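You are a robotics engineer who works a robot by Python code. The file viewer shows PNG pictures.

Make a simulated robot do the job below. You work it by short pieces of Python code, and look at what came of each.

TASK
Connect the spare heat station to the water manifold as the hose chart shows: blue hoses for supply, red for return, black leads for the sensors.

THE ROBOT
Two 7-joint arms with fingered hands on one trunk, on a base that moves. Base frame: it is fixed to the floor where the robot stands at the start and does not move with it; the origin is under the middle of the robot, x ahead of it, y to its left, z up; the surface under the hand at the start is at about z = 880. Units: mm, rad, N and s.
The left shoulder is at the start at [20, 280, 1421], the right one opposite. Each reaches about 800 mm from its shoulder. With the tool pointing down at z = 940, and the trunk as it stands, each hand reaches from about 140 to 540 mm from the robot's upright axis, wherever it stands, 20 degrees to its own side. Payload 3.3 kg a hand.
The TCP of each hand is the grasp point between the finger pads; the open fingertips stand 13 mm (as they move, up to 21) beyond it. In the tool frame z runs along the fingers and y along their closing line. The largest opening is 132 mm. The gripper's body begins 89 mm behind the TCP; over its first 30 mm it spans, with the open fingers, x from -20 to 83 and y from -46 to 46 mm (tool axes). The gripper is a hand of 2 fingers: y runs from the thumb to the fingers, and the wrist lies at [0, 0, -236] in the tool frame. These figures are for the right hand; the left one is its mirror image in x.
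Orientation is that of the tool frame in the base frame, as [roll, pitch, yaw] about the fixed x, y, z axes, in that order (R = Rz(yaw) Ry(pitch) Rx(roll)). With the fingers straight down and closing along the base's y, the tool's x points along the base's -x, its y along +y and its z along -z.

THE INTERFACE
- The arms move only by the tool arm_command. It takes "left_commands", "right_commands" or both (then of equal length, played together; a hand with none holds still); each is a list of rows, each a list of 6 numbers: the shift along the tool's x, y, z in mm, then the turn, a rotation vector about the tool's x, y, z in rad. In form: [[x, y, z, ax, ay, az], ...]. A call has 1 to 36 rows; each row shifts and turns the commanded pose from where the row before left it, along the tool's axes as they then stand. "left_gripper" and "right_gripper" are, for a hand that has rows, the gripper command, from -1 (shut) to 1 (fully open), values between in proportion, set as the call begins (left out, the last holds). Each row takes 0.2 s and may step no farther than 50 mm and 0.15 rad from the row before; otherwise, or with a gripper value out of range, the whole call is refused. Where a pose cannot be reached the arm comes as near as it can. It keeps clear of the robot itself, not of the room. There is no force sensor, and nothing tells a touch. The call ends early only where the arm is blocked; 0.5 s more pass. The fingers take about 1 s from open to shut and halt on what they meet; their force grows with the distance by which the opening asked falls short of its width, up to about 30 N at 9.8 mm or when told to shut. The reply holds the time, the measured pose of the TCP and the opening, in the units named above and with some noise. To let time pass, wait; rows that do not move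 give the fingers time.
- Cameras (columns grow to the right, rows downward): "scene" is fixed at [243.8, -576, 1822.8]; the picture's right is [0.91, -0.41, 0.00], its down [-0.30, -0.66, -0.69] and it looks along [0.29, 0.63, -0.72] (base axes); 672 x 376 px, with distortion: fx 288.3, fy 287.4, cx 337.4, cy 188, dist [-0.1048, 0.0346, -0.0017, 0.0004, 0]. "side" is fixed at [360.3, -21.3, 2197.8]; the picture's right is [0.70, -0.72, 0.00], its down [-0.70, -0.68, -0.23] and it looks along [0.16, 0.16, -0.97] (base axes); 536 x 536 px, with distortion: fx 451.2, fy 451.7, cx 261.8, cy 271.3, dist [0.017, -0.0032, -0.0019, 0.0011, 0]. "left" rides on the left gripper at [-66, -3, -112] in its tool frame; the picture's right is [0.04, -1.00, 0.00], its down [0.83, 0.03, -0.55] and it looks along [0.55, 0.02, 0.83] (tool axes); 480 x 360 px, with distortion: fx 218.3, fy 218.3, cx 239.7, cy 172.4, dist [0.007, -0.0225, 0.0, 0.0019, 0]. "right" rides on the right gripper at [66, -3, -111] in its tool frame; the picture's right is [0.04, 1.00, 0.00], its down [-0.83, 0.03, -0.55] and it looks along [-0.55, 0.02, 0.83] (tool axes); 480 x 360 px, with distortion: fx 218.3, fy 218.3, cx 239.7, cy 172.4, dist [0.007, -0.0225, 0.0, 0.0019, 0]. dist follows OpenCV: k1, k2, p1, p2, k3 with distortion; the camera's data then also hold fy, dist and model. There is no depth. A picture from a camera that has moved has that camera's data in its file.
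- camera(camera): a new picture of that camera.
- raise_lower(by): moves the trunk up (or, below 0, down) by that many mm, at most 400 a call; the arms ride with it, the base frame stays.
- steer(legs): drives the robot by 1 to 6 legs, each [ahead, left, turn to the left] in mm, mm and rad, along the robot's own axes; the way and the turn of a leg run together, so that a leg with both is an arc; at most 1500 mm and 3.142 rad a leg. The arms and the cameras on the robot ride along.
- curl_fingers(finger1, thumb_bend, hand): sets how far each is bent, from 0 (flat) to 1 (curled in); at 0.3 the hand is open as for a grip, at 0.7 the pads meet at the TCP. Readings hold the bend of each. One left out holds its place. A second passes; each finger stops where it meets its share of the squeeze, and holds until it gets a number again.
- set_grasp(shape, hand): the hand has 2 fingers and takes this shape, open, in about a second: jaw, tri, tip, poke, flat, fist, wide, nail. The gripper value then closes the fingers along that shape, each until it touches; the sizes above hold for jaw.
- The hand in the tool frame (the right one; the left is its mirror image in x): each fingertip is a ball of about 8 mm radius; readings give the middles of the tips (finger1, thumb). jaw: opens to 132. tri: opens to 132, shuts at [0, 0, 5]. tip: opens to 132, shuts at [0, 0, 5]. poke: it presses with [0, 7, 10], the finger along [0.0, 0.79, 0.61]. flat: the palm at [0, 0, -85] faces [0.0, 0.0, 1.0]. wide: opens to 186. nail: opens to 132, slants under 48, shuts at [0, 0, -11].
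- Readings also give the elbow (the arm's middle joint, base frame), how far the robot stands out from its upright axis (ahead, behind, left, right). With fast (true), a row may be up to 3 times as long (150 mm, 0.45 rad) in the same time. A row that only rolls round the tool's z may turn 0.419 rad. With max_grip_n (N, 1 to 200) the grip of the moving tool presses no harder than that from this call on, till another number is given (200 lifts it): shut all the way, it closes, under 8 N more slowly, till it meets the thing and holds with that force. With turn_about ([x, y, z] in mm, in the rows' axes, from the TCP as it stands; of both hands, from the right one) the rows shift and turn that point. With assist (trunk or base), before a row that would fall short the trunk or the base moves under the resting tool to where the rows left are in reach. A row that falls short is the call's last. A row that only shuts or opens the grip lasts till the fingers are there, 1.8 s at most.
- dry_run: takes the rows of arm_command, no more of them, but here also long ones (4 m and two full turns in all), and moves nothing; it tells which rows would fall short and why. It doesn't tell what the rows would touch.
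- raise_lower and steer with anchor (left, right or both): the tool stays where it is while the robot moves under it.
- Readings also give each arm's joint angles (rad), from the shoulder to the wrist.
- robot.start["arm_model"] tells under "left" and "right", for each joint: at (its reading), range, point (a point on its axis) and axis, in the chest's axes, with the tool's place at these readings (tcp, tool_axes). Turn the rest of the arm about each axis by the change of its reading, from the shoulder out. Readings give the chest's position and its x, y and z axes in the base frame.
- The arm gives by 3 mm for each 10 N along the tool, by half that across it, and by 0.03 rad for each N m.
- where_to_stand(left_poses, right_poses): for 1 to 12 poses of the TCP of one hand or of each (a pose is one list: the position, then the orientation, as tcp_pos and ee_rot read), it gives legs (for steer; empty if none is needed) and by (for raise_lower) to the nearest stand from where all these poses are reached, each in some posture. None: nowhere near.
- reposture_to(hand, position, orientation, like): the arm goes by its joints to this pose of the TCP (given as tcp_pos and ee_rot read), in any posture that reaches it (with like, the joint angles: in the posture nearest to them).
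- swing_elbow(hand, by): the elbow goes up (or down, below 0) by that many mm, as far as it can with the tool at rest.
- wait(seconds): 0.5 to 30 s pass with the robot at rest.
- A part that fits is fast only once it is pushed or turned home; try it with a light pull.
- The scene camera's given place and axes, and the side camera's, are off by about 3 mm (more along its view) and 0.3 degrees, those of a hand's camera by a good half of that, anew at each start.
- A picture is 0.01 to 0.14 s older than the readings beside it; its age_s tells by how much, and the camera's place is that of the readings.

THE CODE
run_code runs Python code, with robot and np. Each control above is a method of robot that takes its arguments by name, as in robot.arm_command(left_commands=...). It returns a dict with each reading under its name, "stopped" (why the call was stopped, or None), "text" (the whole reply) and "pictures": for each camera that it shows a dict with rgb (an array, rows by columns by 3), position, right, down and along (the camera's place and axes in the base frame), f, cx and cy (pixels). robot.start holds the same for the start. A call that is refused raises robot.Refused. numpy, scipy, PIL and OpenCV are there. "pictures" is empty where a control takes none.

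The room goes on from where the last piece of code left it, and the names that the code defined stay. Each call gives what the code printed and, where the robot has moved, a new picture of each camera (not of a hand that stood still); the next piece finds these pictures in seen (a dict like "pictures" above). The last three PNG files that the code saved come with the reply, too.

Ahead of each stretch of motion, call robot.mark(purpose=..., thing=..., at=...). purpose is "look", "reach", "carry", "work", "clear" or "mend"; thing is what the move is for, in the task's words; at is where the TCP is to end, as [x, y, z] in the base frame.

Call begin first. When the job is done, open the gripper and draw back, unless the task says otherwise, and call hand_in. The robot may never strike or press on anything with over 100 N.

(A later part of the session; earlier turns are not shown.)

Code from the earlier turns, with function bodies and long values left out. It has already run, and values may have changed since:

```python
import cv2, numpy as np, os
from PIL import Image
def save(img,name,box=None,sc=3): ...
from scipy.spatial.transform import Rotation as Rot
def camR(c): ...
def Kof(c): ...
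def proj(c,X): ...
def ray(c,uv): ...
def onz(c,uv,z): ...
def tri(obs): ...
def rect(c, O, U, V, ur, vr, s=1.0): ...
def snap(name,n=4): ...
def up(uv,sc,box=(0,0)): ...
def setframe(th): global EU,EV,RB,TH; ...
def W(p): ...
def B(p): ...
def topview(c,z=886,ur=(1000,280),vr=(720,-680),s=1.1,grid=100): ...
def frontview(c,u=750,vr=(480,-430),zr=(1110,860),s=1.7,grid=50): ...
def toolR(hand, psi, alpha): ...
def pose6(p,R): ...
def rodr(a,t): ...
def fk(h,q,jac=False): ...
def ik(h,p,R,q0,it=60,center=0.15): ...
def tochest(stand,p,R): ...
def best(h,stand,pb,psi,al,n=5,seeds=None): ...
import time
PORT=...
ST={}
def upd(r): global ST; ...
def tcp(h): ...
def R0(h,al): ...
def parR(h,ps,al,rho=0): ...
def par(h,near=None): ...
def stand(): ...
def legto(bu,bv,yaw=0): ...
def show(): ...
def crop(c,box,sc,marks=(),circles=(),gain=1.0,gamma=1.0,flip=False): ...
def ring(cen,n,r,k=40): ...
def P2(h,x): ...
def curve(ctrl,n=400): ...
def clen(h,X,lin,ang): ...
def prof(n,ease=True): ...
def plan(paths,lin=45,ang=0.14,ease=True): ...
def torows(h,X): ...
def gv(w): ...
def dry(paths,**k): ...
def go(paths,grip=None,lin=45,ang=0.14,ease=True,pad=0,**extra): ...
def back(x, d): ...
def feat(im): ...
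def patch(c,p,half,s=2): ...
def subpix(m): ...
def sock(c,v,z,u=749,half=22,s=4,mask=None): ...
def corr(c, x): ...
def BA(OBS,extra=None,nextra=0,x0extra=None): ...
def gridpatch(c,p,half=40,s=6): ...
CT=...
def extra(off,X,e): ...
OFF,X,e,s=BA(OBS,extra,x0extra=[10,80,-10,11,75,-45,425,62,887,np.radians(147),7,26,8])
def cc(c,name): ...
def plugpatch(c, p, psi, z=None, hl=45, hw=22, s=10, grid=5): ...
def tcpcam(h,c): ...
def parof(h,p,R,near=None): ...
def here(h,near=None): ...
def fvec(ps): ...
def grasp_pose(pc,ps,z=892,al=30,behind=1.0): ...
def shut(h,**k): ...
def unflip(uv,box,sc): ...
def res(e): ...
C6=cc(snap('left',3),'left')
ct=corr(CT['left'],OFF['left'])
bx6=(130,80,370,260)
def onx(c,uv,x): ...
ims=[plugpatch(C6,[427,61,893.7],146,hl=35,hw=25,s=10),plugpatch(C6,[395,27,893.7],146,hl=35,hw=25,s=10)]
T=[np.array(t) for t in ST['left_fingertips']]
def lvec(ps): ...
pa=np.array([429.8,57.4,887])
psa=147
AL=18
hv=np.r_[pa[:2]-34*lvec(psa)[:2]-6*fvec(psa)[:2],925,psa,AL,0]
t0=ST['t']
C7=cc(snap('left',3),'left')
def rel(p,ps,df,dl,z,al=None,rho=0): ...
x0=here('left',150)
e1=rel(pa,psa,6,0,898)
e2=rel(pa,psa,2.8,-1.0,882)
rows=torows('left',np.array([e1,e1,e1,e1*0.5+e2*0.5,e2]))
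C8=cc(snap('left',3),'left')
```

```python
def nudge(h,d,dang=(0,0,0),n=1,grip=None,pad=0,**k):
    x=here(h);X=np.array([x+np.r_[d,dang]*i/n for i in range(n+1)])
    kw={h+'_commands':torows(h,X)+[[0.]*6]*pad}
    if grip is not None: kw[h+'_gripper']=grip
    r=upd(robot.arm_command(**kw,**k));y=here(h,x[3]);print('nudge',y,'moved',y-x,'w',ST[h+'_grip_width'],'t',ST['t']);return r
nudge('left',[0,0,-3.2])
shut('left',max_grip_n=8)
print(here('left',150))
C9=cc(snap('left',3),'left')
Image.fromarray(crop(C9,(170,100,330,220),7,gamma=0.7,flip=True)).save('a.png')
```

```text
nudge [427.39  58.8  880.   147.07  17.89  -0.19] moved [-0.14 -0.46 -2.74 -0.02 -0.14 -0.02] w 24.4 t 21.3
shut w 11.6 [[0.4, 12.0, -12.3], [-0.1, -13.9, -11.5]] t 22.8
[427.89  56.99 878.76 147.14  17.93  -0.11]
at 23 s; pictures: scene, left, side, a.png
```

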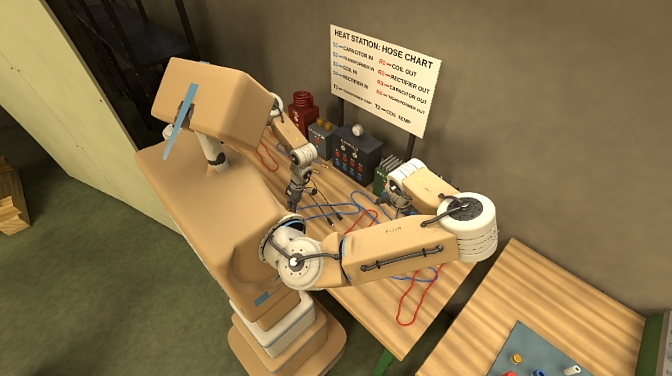

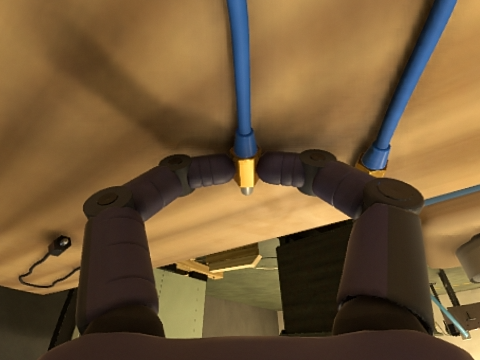

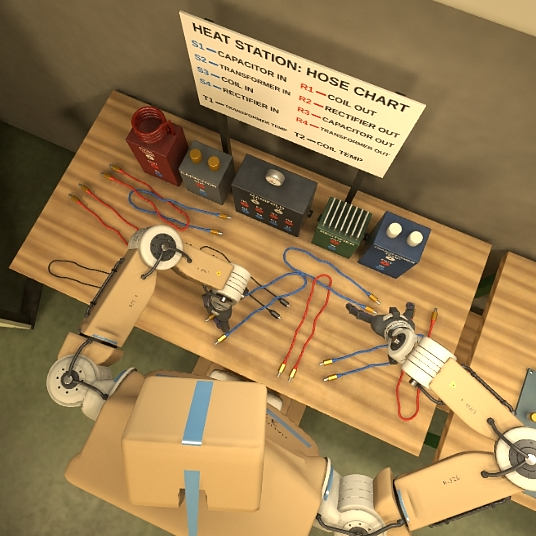

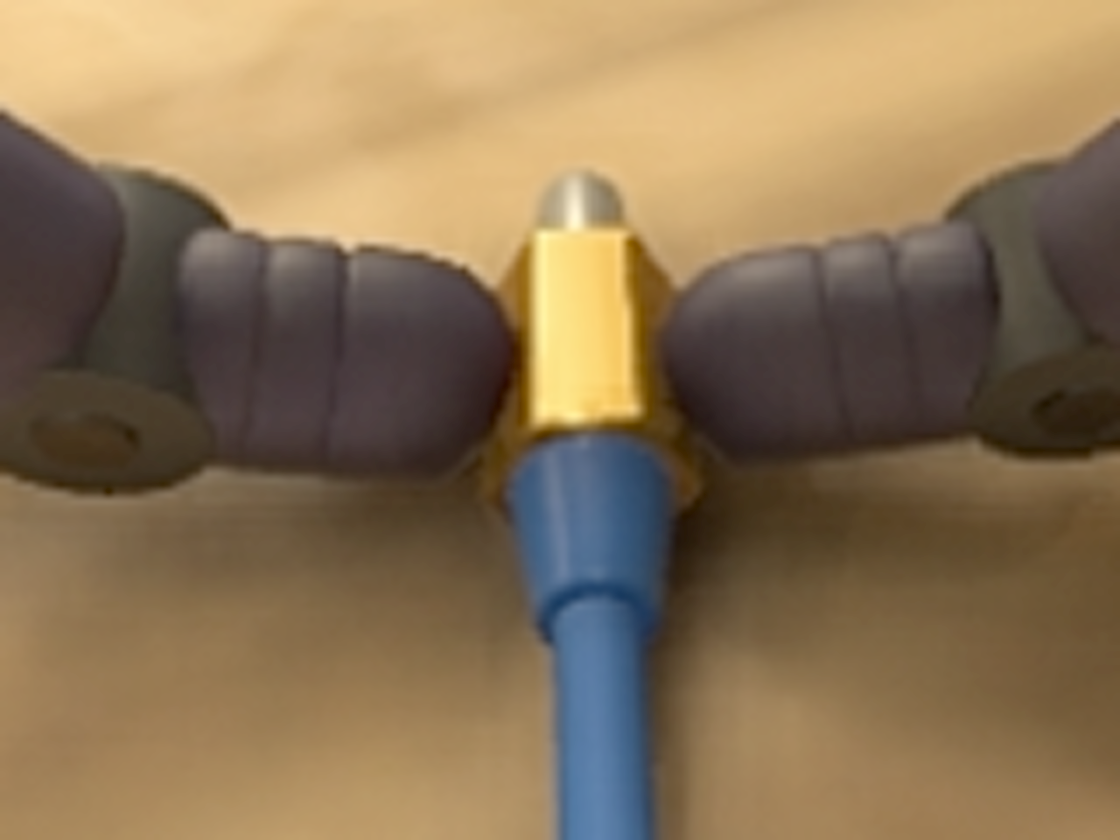

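```python
robot.mark(purpose='carry',thing='blue hose plug to S3',at=W([735,5,912]).tolist())
nudge('left',[0,0,32],n=4)
C10=cc(snap('left',3),'left')
Image.fromarray(crop(C10,(170,100,330,220),7,gamma=0.7,flip=True)).save('a.png')
print(ST['left_fingertips'])
```

```text
nudge [428.28  58.49 911.73 147.11  17.85  -0.19] moved [ 0.39  1.5  32.97 -0.03 -0.08 -0.08] w 8.3 t 23.9
[[-0.2, 11.4, -10.3], [-0.2, -14.6, -10.5]]
at 24 s; pictures: scene, left, side, a.png
```

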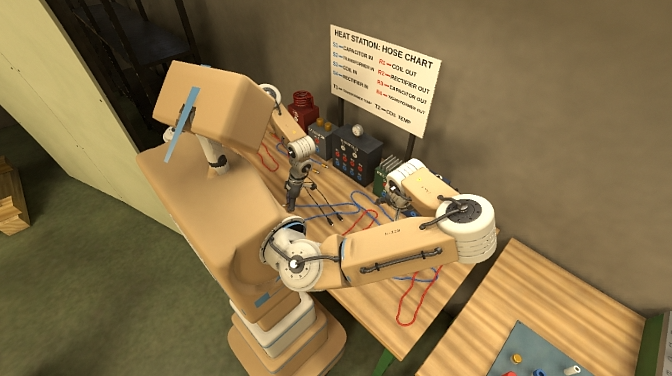

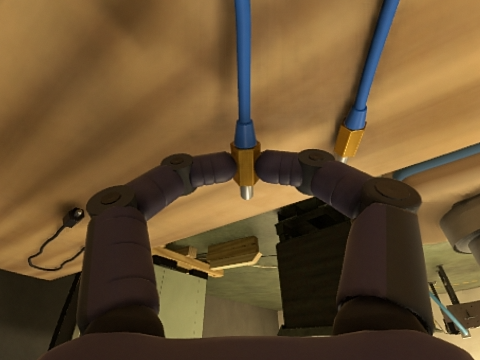

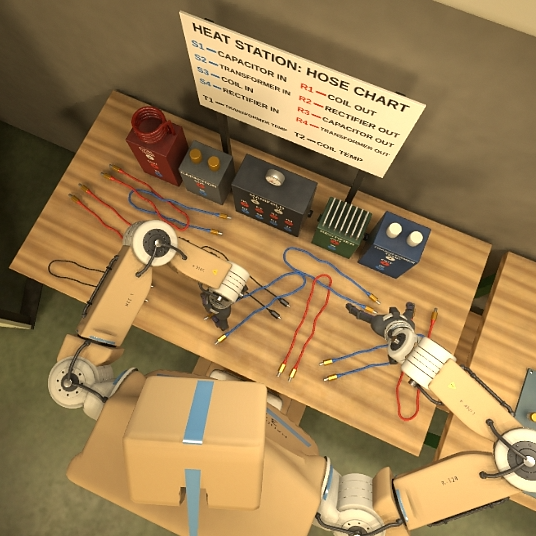

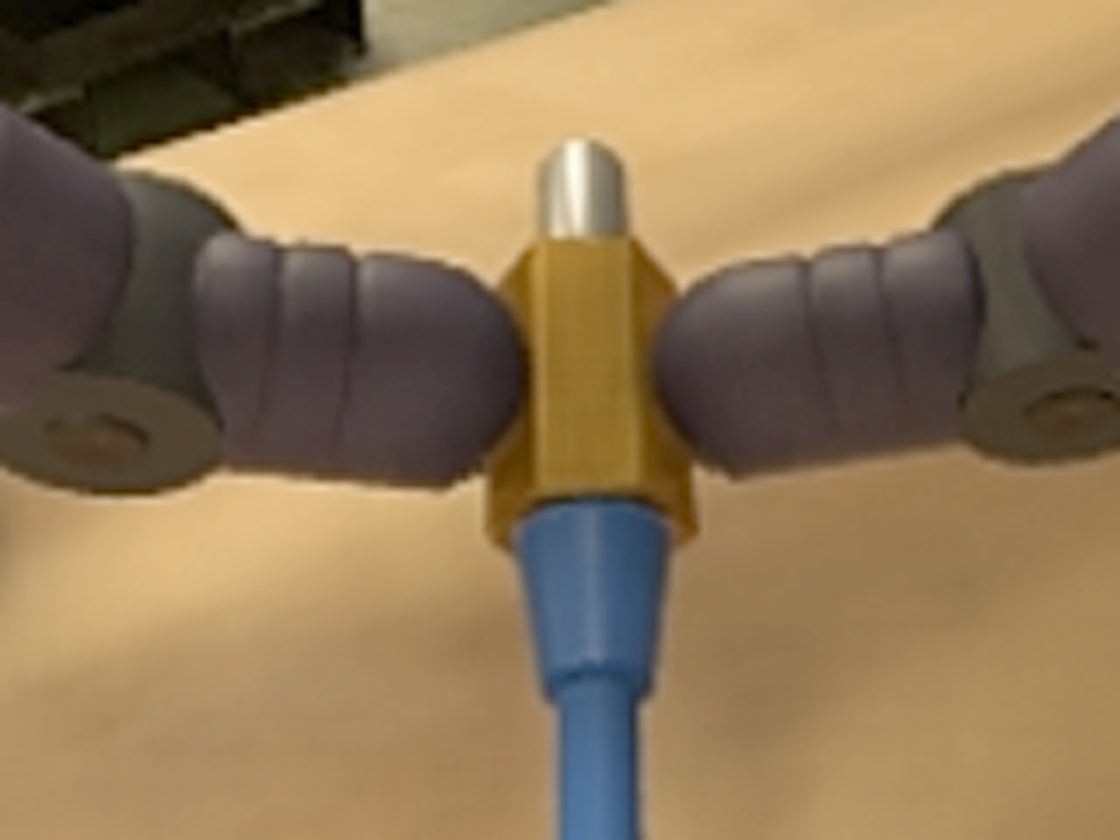

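```python
def handview(c,h,p,R,s=3):
    sg=1 if h=='left' else -1
    im=rect(c,p,R[:,0]*sg,R[:,2],(-120,120),(-300,20),s).copy()
    for x in range(-100,101,20):
        for z in range(-300,21,20): cv2.circle(im,((x+120)*s,(z+300)*s),2 if x==0 else 1,(0,255,0),-1)
    for z in range(-280,1,40): cv2.putText(im,str(z),(2,(z+300)*s+4),0,0.5,(255,255,255),1)
    return im
sn1=cc(snap('scene',6),'scene');sd1=cc(snap('side',6),'side')
p,R=tcp('left');p2,R2=tcp('right')
print(R.T@(sn1['position']-p),R2.T@(sd1['position']-p2))
Image.fromarray(np.hstack([handview(sn1,'left',p,R),handview(sd1,'right',p2,R2)])).save('a.png')
Image.fromarray(crop(sd1,(335,285,465,405),9,gamma=0.8)).save('b.png')
```

```text
[ 234.52 -782.68 -875.24] [ -410.7    290.78 -1035.48]
at 24 s; pictures: a.png, b.png
```

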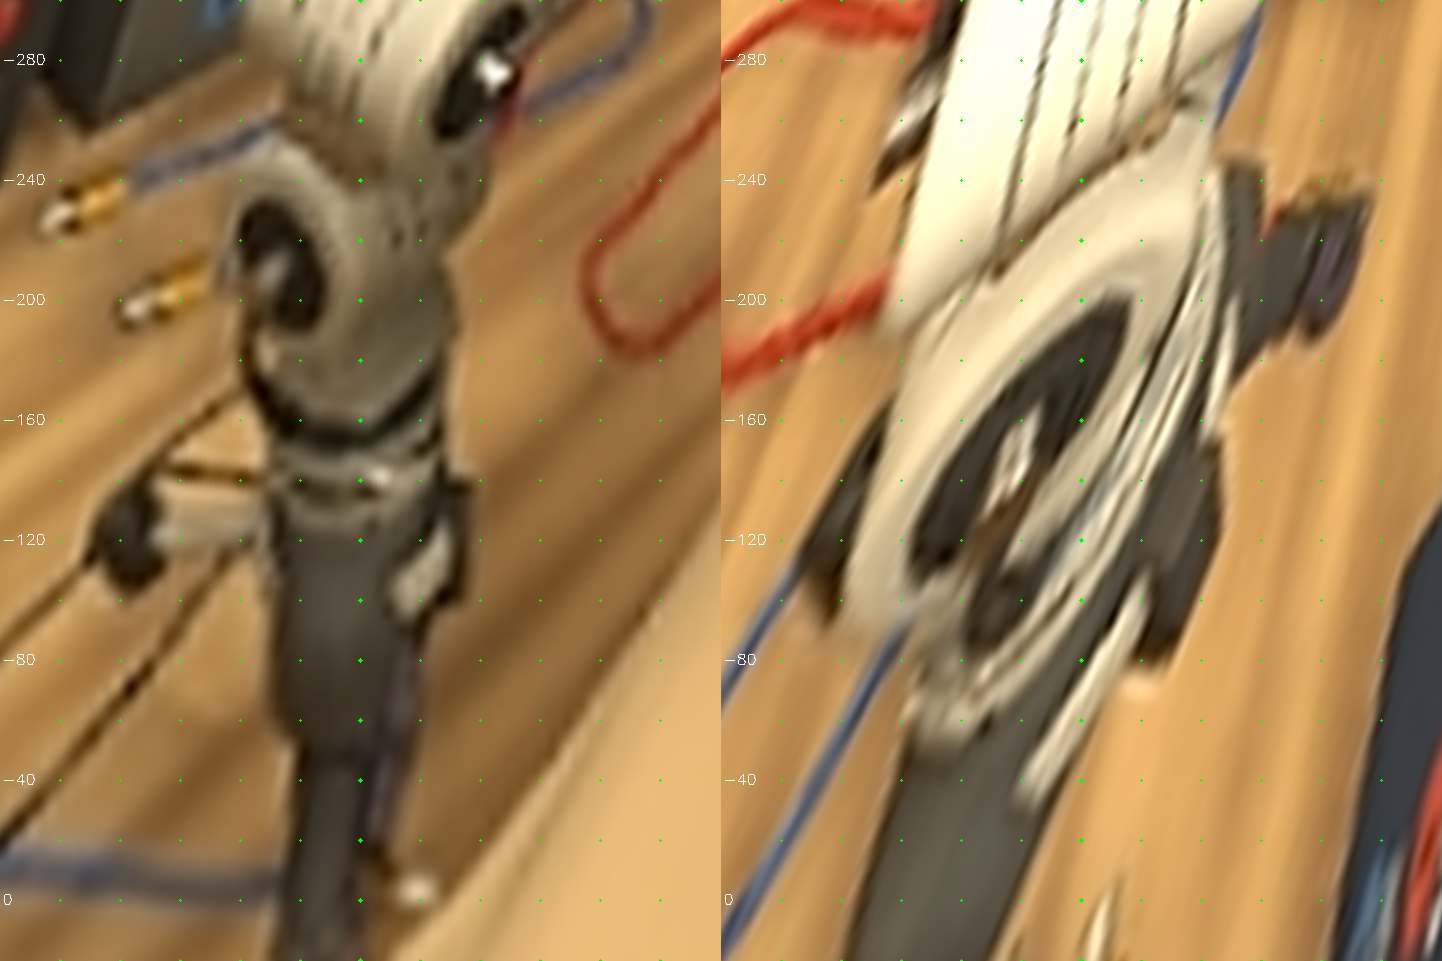

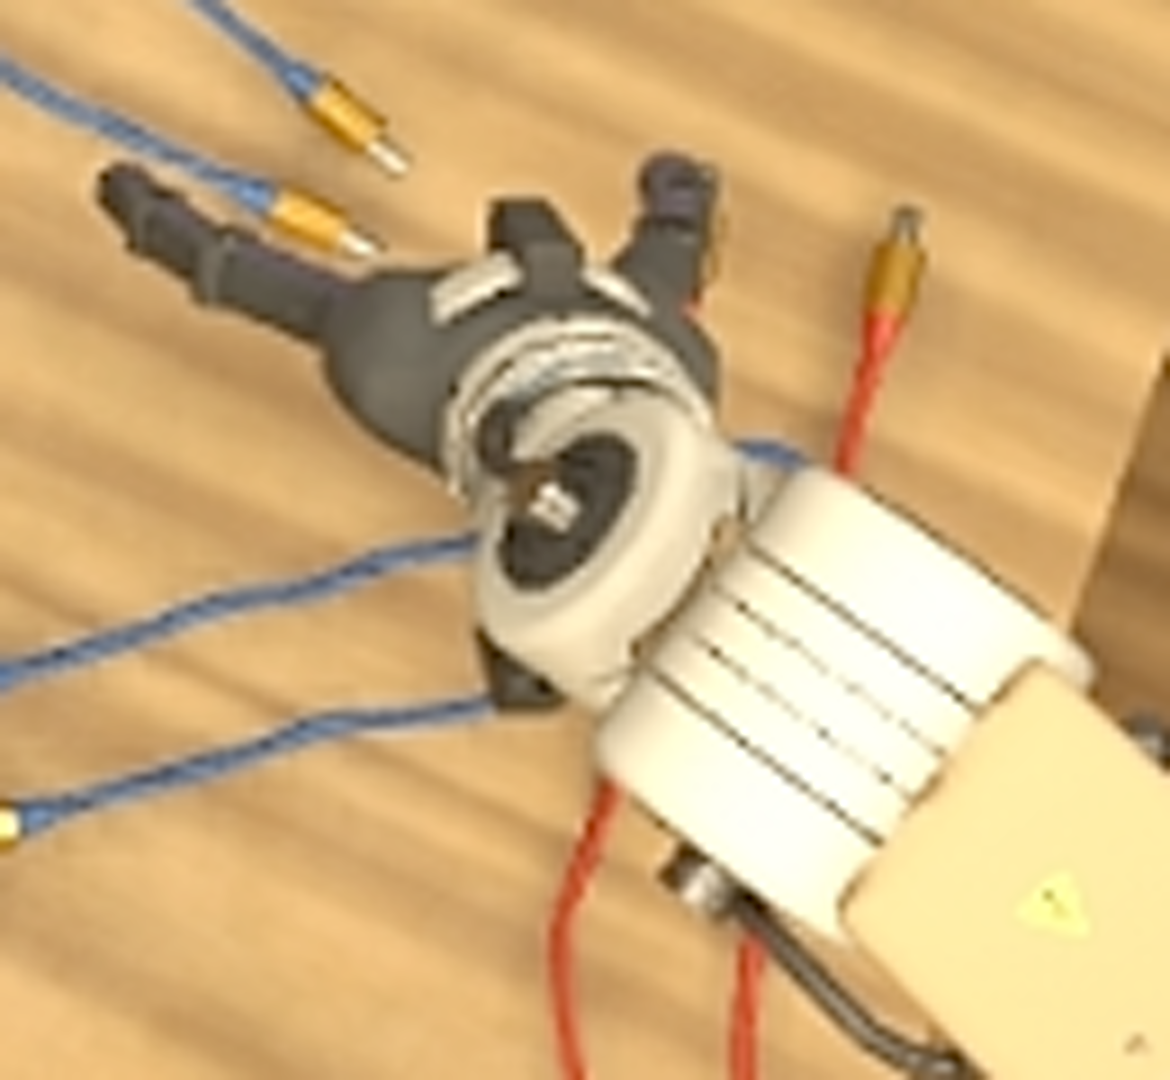

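```python
from scipy.optimize import minimize
from scipy.ndimage import map_coordinates
GEO={'hose':dict(Lb=24,Rh=7.5,Lp=14,rp=3.9,ch=1.3,Lc=12,r0=6,r1=4),'sens':dict(Lb=24,Rh=7.5,Lp=12,rp=2.9,ch=1.0,Lc=12,r0=5,r1=2.6)}
def plugaxes(x):
    # x: centre (bench), yaw, pitch (pin up +), roll, in degrees
    M=Rot.from_euler('ZYX',[x[3],-x[4],x[5]],degrees=True).as_matrix();return M
def plugedges(x,camB,G,n=7):
    M=plugaxes(x);c=M.T@(camB-x[:3]);E=[];L=G['Lb']/2
    V=np.array([[0,np.cos(a),np.sin(a)] for a in np.arange(6)*np.pi/3])*G['Rh']
    N=np.array([[0,np.cos(a),np.sin(a)] for a in np.arange(6)*np.pi/3+np.pi/6]);vis=(N@c)>G['Rh']*.866+2
    ex=np.array([1.,0,0]);rear=c[0]<-L;front=c[0]>L
    for i in range(6):
        if vis[i] or vis[i-1]: E.append((V[i]-L*ex,V[i]+L*ex,1.0 if vis[i]!=vis[i-1] else 0.8))
        if vis[i]:
            j=(i+1)%6;E.append((V[i]+L*ex,V[j]+L*ex,1.5));E.append((V[i]-L*ex,V[j]-L*ex,0.8))
    cy=np.array([0,c[1],c[2]]);d=np.linalg.norm(cy);cy/=d;sd_=np.cross(ex,cy)
    k=max(-c[0]+L,0)/max(d-G['Rh'],1);hid=L+min(k*(G['Rh']*.9),G['Lp']-4)
    T=L+G['Lp']
    for s in(1,-1):
        E.append((hid*ex+s*G['rp']*sd_,(T-G['ch'])*ex+s*G['rp']*sd_,1.5))
        E.append((-(L+2)*ex+s*(G['r0']-.33)*sd_,-(L+G['Lc'])*ex+s*G['r1']*sd_,1.2))
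    sg=1 if c[0]<T else -1
    def arc(xc,r,a0,a1,m,w,sg=1):
        t=np.linspace(a0,a1,m+1);p=[xc*ex+r*(np.cos(a)*cy*sg+np.sin(a)*sd_) for a in t]
        for a,b in zip(p[:-1],p[1:]): E.append((a,b,w))
    if k>G['ch']/G['ch']*1.0: arc(T-G['ch'],G['rp'],-1.3,1.3,4,0.7)
    else: arc(T-0.3*G['ch'],G['rp']-0.7*G['ch'],-1.2,1.2,3,0.9,sg)
    arc(-(L+G['Lc']),G['r1'],-1.2,1.2,3,0.3)
    A=np.array([e[0] for e in E])@M.T+x[:3];Bq=np.array([e[1] for e in E])@M.T+x[:3]
    return A,Bq,np.array([e[2] for e in E])
def gradim(c,box,sig):
    x0,y0,x1,y1=box;a=np.sqrt(c['rgb'][y0:y1,x0:x1].astype(np.float32)/255)
    a=cv2.resize(a,None,fx=4,fy=4,interpolation=cv2.INTER_CUBIC);a=cv2.GaussianBlur(a,(0,0),sig*4)
    return np.gradient(a,axis=1)*4,np.gradient(a,axis=0)*4
def fitplug(c,x0,sig,kind='hose',mask=None,starts=14,verbose=True,basis=None):
    G=GEO[kind];x0=np.array(x0,float);sig=np.array(sig,float);camB=B(c['position']);free=sig>0
    Bm=np.eye(6) if basis is None else basis
    uv=proj(c,W(x0[:3]));H,Wd=c['rgb'].shape[:2];box=(max(0,int(uv[0])-90),max(0,int(uv[1])-90),min(Wd,int(uv[0])+90),min(H,int(uv[1])+90))
    t=(np.arange(6)+.5)/6
    def mk(p): z=np.zeros(6);z[free]=p*sig[free];return x0+Bm@z
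    def score(p,g):
        A,Bq,w=plugedges(mk(p),camB,G);a=proj(c,W(A));b=proj(c,W(Bq));d=b-a;ln=np.linalg.norm(d,axis=1)+1e-6;nr=np.c_[-d[:,1],d[:,0]]/ln[:,None]
        pts=a[:,None]+d[:,None]*t[None,:,None];q=(pts-box[:2]+.5)*4-.5
        q=q.astype(np.float32);gx=cv2.remap(g[0],q[...,0],q[...,1],cv2.INTER_LINEAR);gy=cv2.remap(g[1],q[...,0],q[...,1],cv2.INTER_LINEAR)
        m=np.linalg.norm(gx*nr[:,0,None,None]+gy*nr[:,1,None,None],axis=2);m=m/(m+0.04)
        ww=np.repeat((w*np.sqrt(ln))[:,None],6,1)
        if mask is not None: ww=ww*mask(pts)
        return -(m*ww).sum()/ww.sum()+0.004*(p@p)
    g1=gradim(c,box,1.2);g2=gradim(c,box,0.45);nf=free.sum();rs=np.random.RandomState(1)
    cand=rs.randn(500,nf)*0.8;cand[0]=0;sc=np.array([score(p,g1) for p in cand]);out=[]
    for p in cand[np.argsort(sc)[:starts//2]]:
        for g,st in((g1,.3),(g2,.1)):
            p=minimize(score,p,args=(g,),method='Nelder-Mead',options=dict(initial_simplex=np.vstack([p,p+st*np.eye(nf)]),maxfev=220,xatol=.01,fatol=1e-4)).x
        out.append((score(p,g2),mk(p)))
    out.sort(key=lambda a:a[0])
    if verbose: print('fit',out[0][1],'score %.3f'%out[0][0],'next',out[1][1]-out[0][1],'%.3f'%out[1][0])
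    return out[0][1]
def plugcurves(c,x,kind='hose'):
    A,Bq,w=plugedges(x,B(c['position']),GEO[kind]);return [W(np.array([a,b])) for a,b in zip(A,Bq)]
def pintip(x,kind='hose'): G=GEO[kind];return x[:3]+plugaxes(x)[:,0]*(G['Lb']/2+G['Lp'])
def inhand(h,c,raw,kind='hose',zg=-8.5,pitch=None,zs=0.7):
    p,R=tcpcam(h,raw);x=parof(h,p,R);f=B(R[:,0])*(1 if h=='left' else -1);z=B(R[:,2]);l=np.cross(-z,f)
    M=np.array([f,l,-z]).T;yw,pt,rl=Rot.from_matrix(M).as_euler('ZYX',degrees=True)
    x0=np.r_[B(p)+z*zg+f*1,yw,-pt if pitch is None else pitch,rl];Bm=np.eye(6);Bm[:3,:3]=M
    ctr=proj(c,p+R@np.array([0,-1,-11.5]))
    def mask(pts):
        m=np.ones(pts.shape[:2])
        for s in(1,-1):
            for y in(12.5,19): m*=np.linalg.norm(pts-proj(c,p+R@np.array([0,s*y-1,-11])),axis=2)>17
        return m
    y=fitplug(c,x0,[3,1.5,zs,5,8,8],kind,mask,basis=Bm)
    print(' in hand (fwd,left,up)',M.T@(y[:3]-B(p)),'d yaw/pitch/roll',y[3:]-[yw,-pt,rl])
    return y
raw=snap('left',4);c=cc(raw,'left');t0=time.time()
y=inhand('left',c,raw,zs=2);print(time.time()-t0)
y2=fitplug(C8,[429.8,57.4,887,147,0,0],[3,3,0,5,0,0])
y3=fitplug(C6,[429.8,57.4,887,147,0,0],[3,3,0,5,0,0])
y4=fitplug(C7,[429.8,57.4,887,147,0,0],[3,3,0,5,0,0])
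Image.fromarray(np.hstack([crop(c,(210,105,290,210),8,[],plugcurves(c,y),gamma=0.7,flip=True),crop(C8,(205,105,285,210),8,[],plugcurves(C8,y2),gamma=0.7,flip=True)])).save('a.png')
```

```text
fit [430.02  55.93 916.16 147.42  16.    -1.2 ] score -0.766 next [-0.05  0.06 -0.02 -0.03  0.13 -1.26] -0.765
 in hand (fwd,left,up) [-1.36  1.19  5.1 ] d yaw/pitch/roll [ 0.25 -1.85 -1.  ]
4.19963264465332
fit [429.64  57.52 887.   147.79   0.     0.  ] score -0.754 next [ 0.01 -0.    0.   -0.03  0.    0.  ] -0.754
fit [429.84  57.39 887.   147.49   0.     0.  ] score -0.746 next [-0.18  0.03  0.   -0.35  0.    0.  ] -0.745
fit [428.89  58.29 887.   147.78   0.     0.  ] score -0.746 next [-0.01 -0.01  0.   -0.02  0.    0.  ] -0.746
at 24 s; pictures: a.png
```

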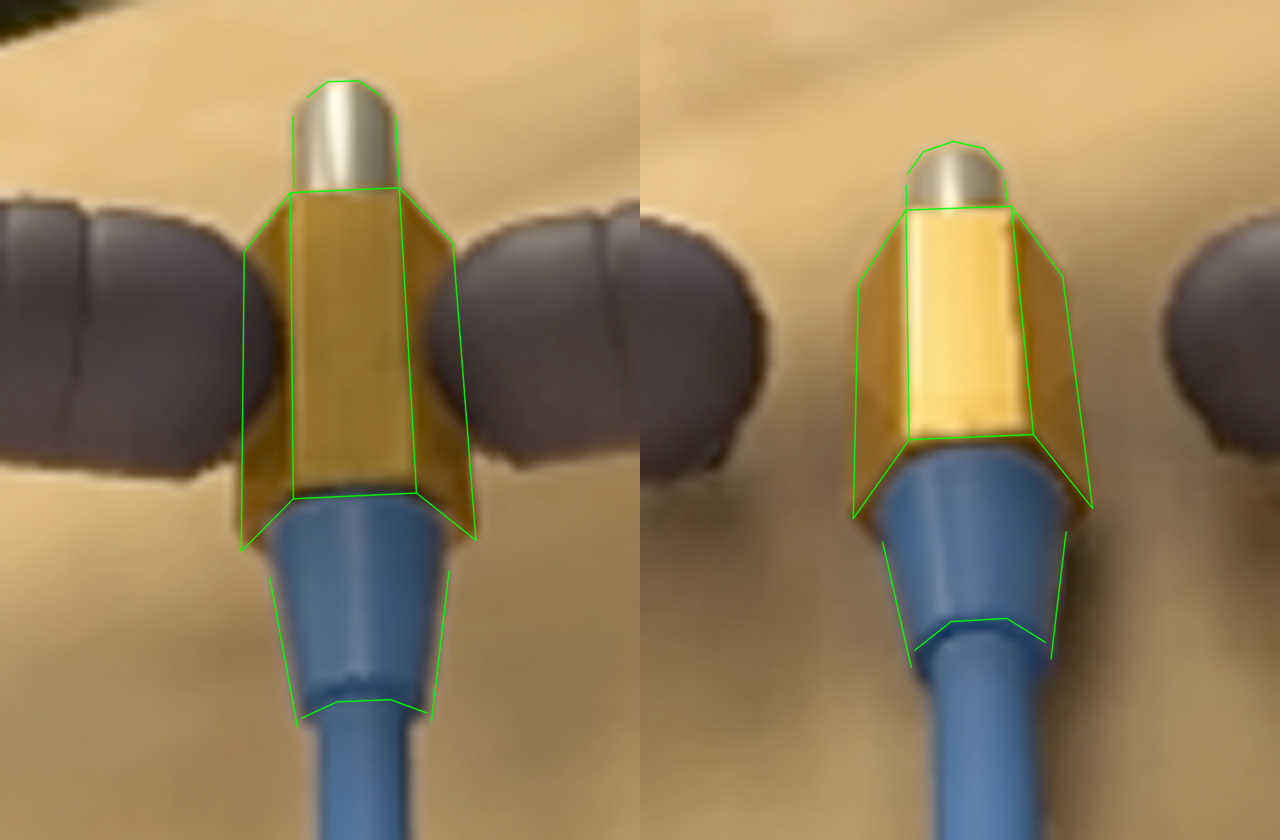

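```python
tasks=[('B3b',[383,10,880],146,18,0),('S3',[740,5,916],0,15,0),('coil',[740,387,916],0,15,0),('coil_t',[740,387,1026],0,10,0),('B1b',[663,163,880],-83,15,0),('S1',[740,97,916],0,15,0),('cap',[740,237,916],0,15,0)]
def best2(h,stand,pb,ps,al,rho=0):
    p,R=tochest(stand,W(pb),parR(h,ps,al,rho));out=[]
    for j7 in (-1.6,1.6):
        for q0 in([1.6,0.3,-1.5,1.2,-0.8,0.5,j7],[0.8,0.4,-0.3,1.0,0,-0.8,j7]):
            q,e,mg=ik(h,p,R,q0,35)
            if e<3: out.append((mg,q))
    out.sort(key=lambda a:-a[0]);return out[0] if out else (None,None)
for st in [(162,-112,1320,0),(162,-112,1220,0),(185,-112,1260,0),(185,-70,1260,0),(185,-70,1200,0),(185,-70,1320,0)]:
    print(st,' '.join('%s:%s'%(nm,(lambda m:'-' if m[0] is None else '%.2f(j4 %.2f)'%(m[0],m[1][3]))(best2('left',st,p,ps,a_,ro))) for nm,p,ps,a_,ro in tasks))
Image.fromarray(crop(sn1,(200,190,380,340),7,gamma=0.8)).save('a.png')
e=[onz(sd1,uv,880.3) for uv in[(20,272),(100,309),(340,418),(410,451)]];print(B(np.array(e)))
```

```text
(162, -112, 1320, 0) B3b:0.28(j4 1.71) S3:0.26(j4 0.43) coil:- coil_t:0.25(j4 0.29) B1b:0.52(j4 0.77) S1:0.43(j4 0.49) cap:0.55(j4 0.86)
(162, -112, 1220, 0) B3b:0.33(j4 1.97) S3:0.27(j4 0.36) coil:0.50(j4 0.53) coil_t:0.29(j4 0.32) B1b:0.44(j4 1.07) S1:0.31(j4 0.80) cap:0.33(j4 0.81)
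(185, -112, 1260, 0) B3b:0.31(j4 1.97) S3:0.32(j4 0.71) coil:0.53(j4 0.71) coil_t:0.25(j4 0.29) B1b:0.48(j4 1.18) S1:0.34(j4 0.99) cap:0.37(j4 1.01)
(185, -70, 1260, 0) B3b:0.24(j4 1.83) S3:0.21(j4 0.39) coil:0.41(j4 0.92) coil_t:0.19(j4 0.23) B1b:0.49(j4 1.21) S1:0.33(j4 0.90) cap:0.37(j4 1.05)
(185, -70, 1200, 0) B3b:0.26(j4 1.95) S3:0.16(j4 0.30) coil:0.30(j4 0.76) coil_t:0.15(j4 0.18) B1b:0.43(j4 1.31) S1:0.29(j4 1.00) cap:0.30(j4 1.12)
(185, -70, 1320, 0) B3b:0.22(j4 1.66) S3:0.21(j4 0.45) coil:0.65(j4 0.74) coil_t:0.25(j4 0.84) B1b:0.57(j4 1.04) S1:0.40(j4 0.72) cap:0.46(j4 1.11)
[[ 312.5   635.9   880.3 ]
 [ 311.73  365.99  880.3 ]
 [ 315.25 -388.97  880.3 ]
 [ 313.49 -594.52  880.3 ]]
at 24 s; pictures: a.png
```

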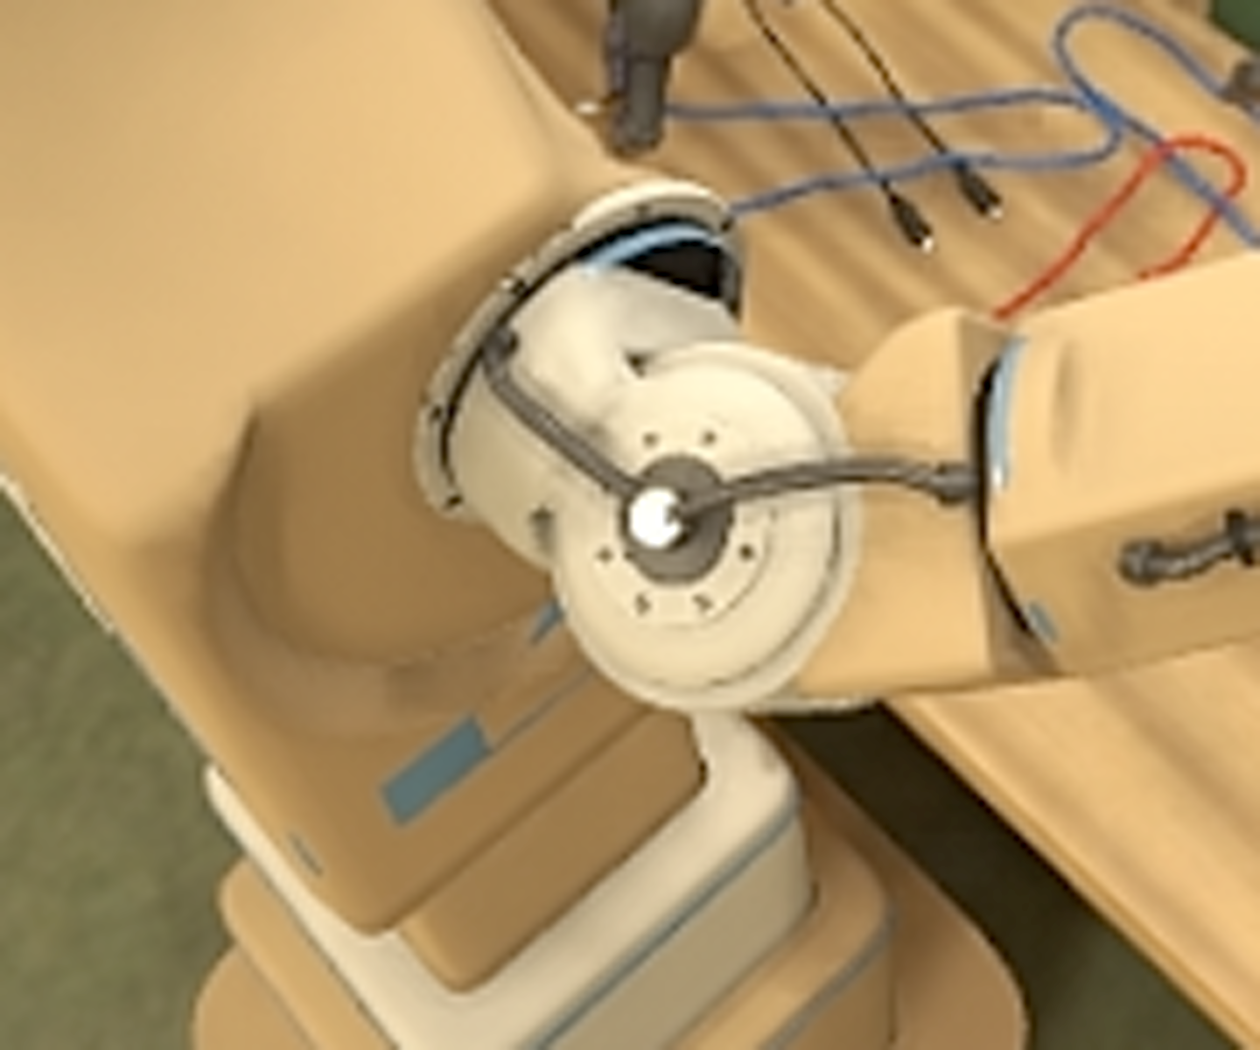

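```python
SOCK={n:X[n].copy() for n in PORT}
for n in SOCK: SOCK[n][0]=748.6
print({n:SOCK[n].round(1).tolist() for n in SOCK})
robot.mark(purpose='carry',thing='blue hose plug to S3',at=W([739,4,916]).tolist())
upd(robot.steer(legs=[legto(189,-112)]));print(stand(),ST['t'])
def prepose(port,gap=15,al=15,rho=0,kind='hose',ps=0):
    R=RB.T@parR('left',ps,al,rho);G=GEO[kind]
    tip=R@np.array([G['Lb']/2+G['Lp']-1.4,-1.3,-4.3])
    return np.r_[SOCK[port]-[gap,0,0]-tip,ps,al,rho]
pre=prepose('S3',18);print(pre)
x0=here('left',150)
path=[x0,[470,75,1010,130,18],[590,70,1010,50,16],[665,10,935,0,15],pre]
r=dry({'left':path},lin=35)
if 'short' not in r['text']:
    go({'left':path},lin=35,max_grip_n=12)
    raw=snap('left',4);c=cc(raw,'left');y=inhand('left',c,raw,zg=-5.5,zs=1.5)
    print(sock(c,SOCK['S3'][1],SOCK['S3'][2],748.6),pintip(y))
    Image.fromarray(crop(c,(170,100,330,240),7,[],plugcurves(c,y),gamma=0.7,flip=True)).save('a.png')
```

```text
{'S1': [748.6, 96.5, 920.4], 'S2': [748.6, 50.7, 920.2], 'S3': [748.6, 4.7, 920.4], 'S4': [748.6, -41.2, 919.9], 'R1': [748.6, 96.5, 975.7], 'R2': [748.6, 50.7, 975.3], 'R3': [748.6, 4.7, 975.7], 'R4': [748.6, -41.0, 975.3], 'T1': [748.6, 62.7, 1030.5], 'T2': [748.6, -7.3, 1030.2], 'coil_in': [748.6, 386.6, 921.0], 'coil_out': [748.6, 387.6, 975.6], 'coil_t': [748.6, 386.3, 1031.1], 'cap_in': [748.6, 237.0, 920.6], 'cap_out': [748.6, 237.5, 975.7], 'rect_in': [748.6, -181.7, 920.0], 'rect_out': [748.6, -181.7, 975.0], 'tr_in': [748.6, -331.2, 919.8], 'tr_out': [748.6, -331.2, 974.8], 'tr_t': [748.6, -331.2, 1029.4]}
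STOPPED: stopped in leg 1: the robot was blocked; the commanded pose is now the measured one
[ 168.61 -113.67   -0.05] 26.8
[707.95   3.39 909.85   0.    15.     0.  ]
21 rows: left hand would fall short: row 9, 10, 11, 12, 13, 14, 15, 16, 17, 18, 19, 20, 21 (row 9: joint 3, 7 at its end (1 is at the shoulder); short by 7.0 mm and 0.07 rad; another posture of the arm reaches the last pose; with assist the robot looks for a place from which the rows are in reach)
left fingertips at the last pose, as now bent (base frame): [[671.0, 234.0, 919.0], [662.0, 258.0, 919.0]]
at 27 s; pictures: scene, right, left, side
```

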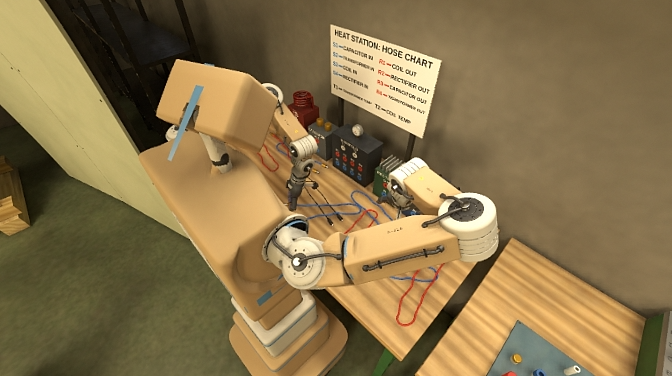

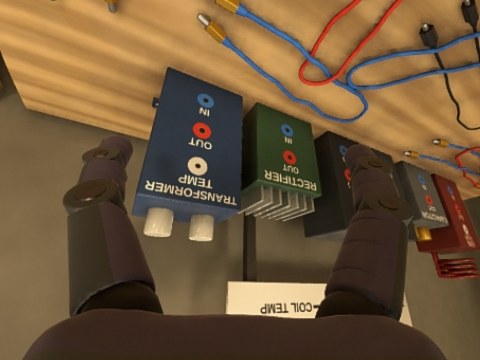

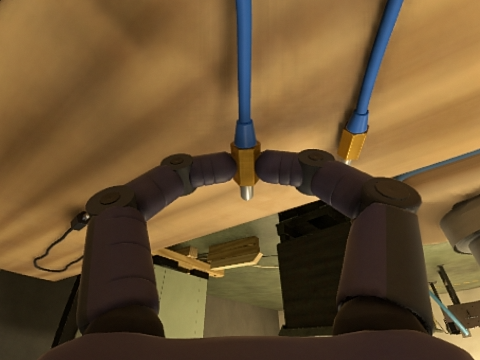

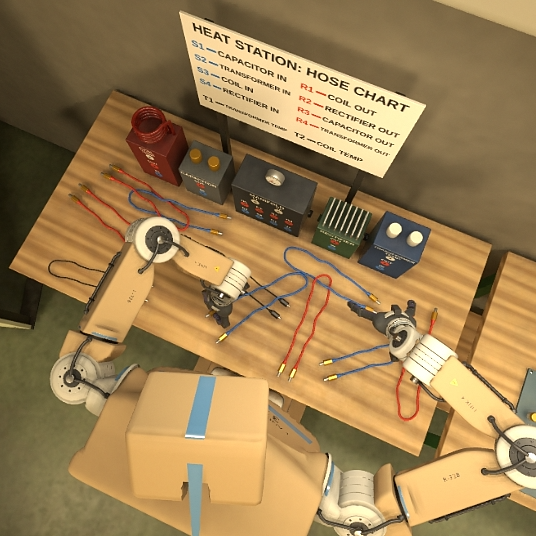

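```python
show()
tasks=[('B3b',[383,10,880],146,18,0),('S3',[740,5,916],0,15,0),('coil',[740,387,916],0,15,0),('B1b',[663,163,880],-83,15,0),('S1',[740,97,916],0,15,0),('cap',[740,237,916],0,15,0)]
for st in [(168,-113,1320,0),(168,-113,1280,0),(168,-113,1250,0),(168,-113,1220,0)]:
    print(st,' '.join('%s:%s'%(nm,(lambda m:'-' if m[0] is None else '%.2f(j4 %.2f)'%(m[0],m[1][3]))(best2('left',st,p,ps,a_,ro))) for nm,p,ps,a_,ro in tasks))
pre=prepose('S3',18);pre[3]=360
x0=here('left',150)
path=[x0,[450,60,1020,190,15],[570,20,1030,300,15],[665,5,935,360,15],pre]
r=dry({'left':path},lin=35)
fin=pre+[33,0,6,0,0,0]
r=robot.dry_run(left_commands=torows('left',plan({'left':path},lin=45,ang=0.15)['left'])+torows('left',np.array([pre,fin])));print(r['text'])
```

```text
t 26.8 stand [ 168.61 -113.67   -0.05] chest [208.7, -45.7, 1314.5]
left [441.45  57.81 910.7  146.97  18.05  -0.2 ] w 8.6 q [ 1.66  0.08 -2.2   1.78 -1.1   0.24 -2.08] tips [[-0.2, 11.4, -10.3], [-0.2, -14.6, -10.5]]
right [ 613.19 -342.06 1091.1    24.81   29.97    0.13] w 132.1 q [ 2.15  0.77 -2.15  2.18 -0.89 -0.18  0.91] tips [[-0.3, 73.7, 4.9], [0.1, -73.9, 4.9]]
(168, -113, 1320, 0) B3b:0.28(j4 1.74) S3:0.28(j4 0.43) coil:0.17(j4 0.20) B1b:0.55(j4 0.84) S1:0.43(j4 0.61) cap:0.55(j4 0.91)
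(168, -113, 1280, 0) B3b:0.30(j4 1.86) S3:0.29(j4 0.40) coil:0.42(j4 0.46) B1b:0.51(j4 0.98) S1:0.37(j4 0.76) cap:0.42(j4 1.03)
(168, -113, 1250, 0) B3b:0.31(j4 1.93) S3:0.29(j4 0.36) coil:0.50(j4 0.54) B1b:0.47(j4 1.06) S1:0.34(j4 0.83) cap:0.37(j4 0.84)
(168, -113, 1220, 0) B3b:0.33(j4 2.00) S3:0.23(j4 0.57) coil:0.51(j4 0.60) B1b:0.44(j4 1.12) S1:0.31(j4 0.88) cap:0.33(j4 0.89)
29 rows: every row is in reach
left fingertips at the last pose, as now bent (base frame): [[671.0, 234.0, 919.0], [662.0, 258.0, 919.0]]
every row is in reach
left fingertips at the last pose, as now bent (base frame): [[702.0, 245.0, 925.0], [693.0, 269.0, 925.0]]
at 27 s; pictures: scene, side
```

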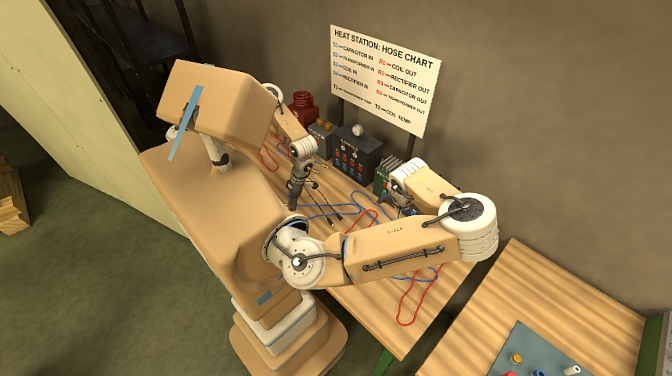

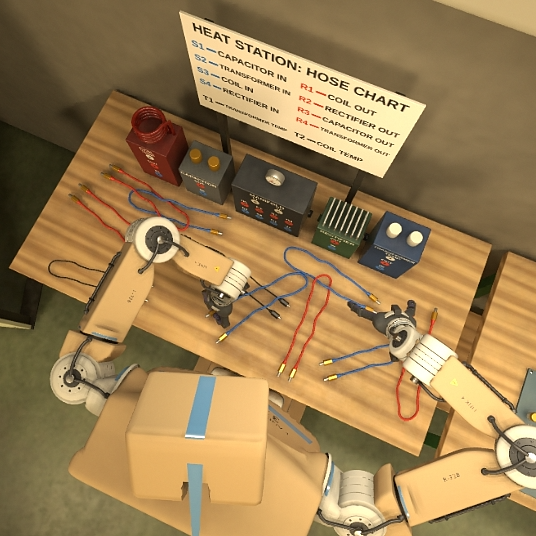

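```python
robot.mark(purpose='carry',thing='blue hose plug to S3',at=W([739,4,916]).tolist())
go({'left':path},lin=35,max_grip_n=12)
raw=snap('left',4);c=cc(raw,'left');y=inhand('left',c,raw,zg=-5.5,zs=1.5)
print(sock(c,SOCK['S3'][1],SOCK['S3'][2],748.6),pintip(y))
Image.fromarray(crop(c,(170,100,330,240),7,[],plugcurves(c,y),gamma=0.7,flip=True)).save('a.png')
```

```text
left 29 rows -> [712.24   1.63 907.5  359.65  15.07   0.14] err [ 4.29 -1.76 -2.35 -0.35  0.07  0.14] w 6.6 q [ 1.42 -0.07 -1.85  0.71 -1.09 -0.1   0.81]
fit [711.72   1.7  910.94  -0.28  10.52   5.08] score -0.688 next [-0.11  0.07  0.15  0.09 -0.11 -3.59] -0.682
 in hand (fwd,left,up) [-0.55  0.59  4.71] d yaw/pitch/roll [ 0.06 -4.5   4.97]
(np.float64(5.063057367376834), np.float64(919.7374228283695), np.float32(0.9207849)) [737.28   1.58 915.69]
at 34 s; pictures: scene, right, left, side, a.png
```

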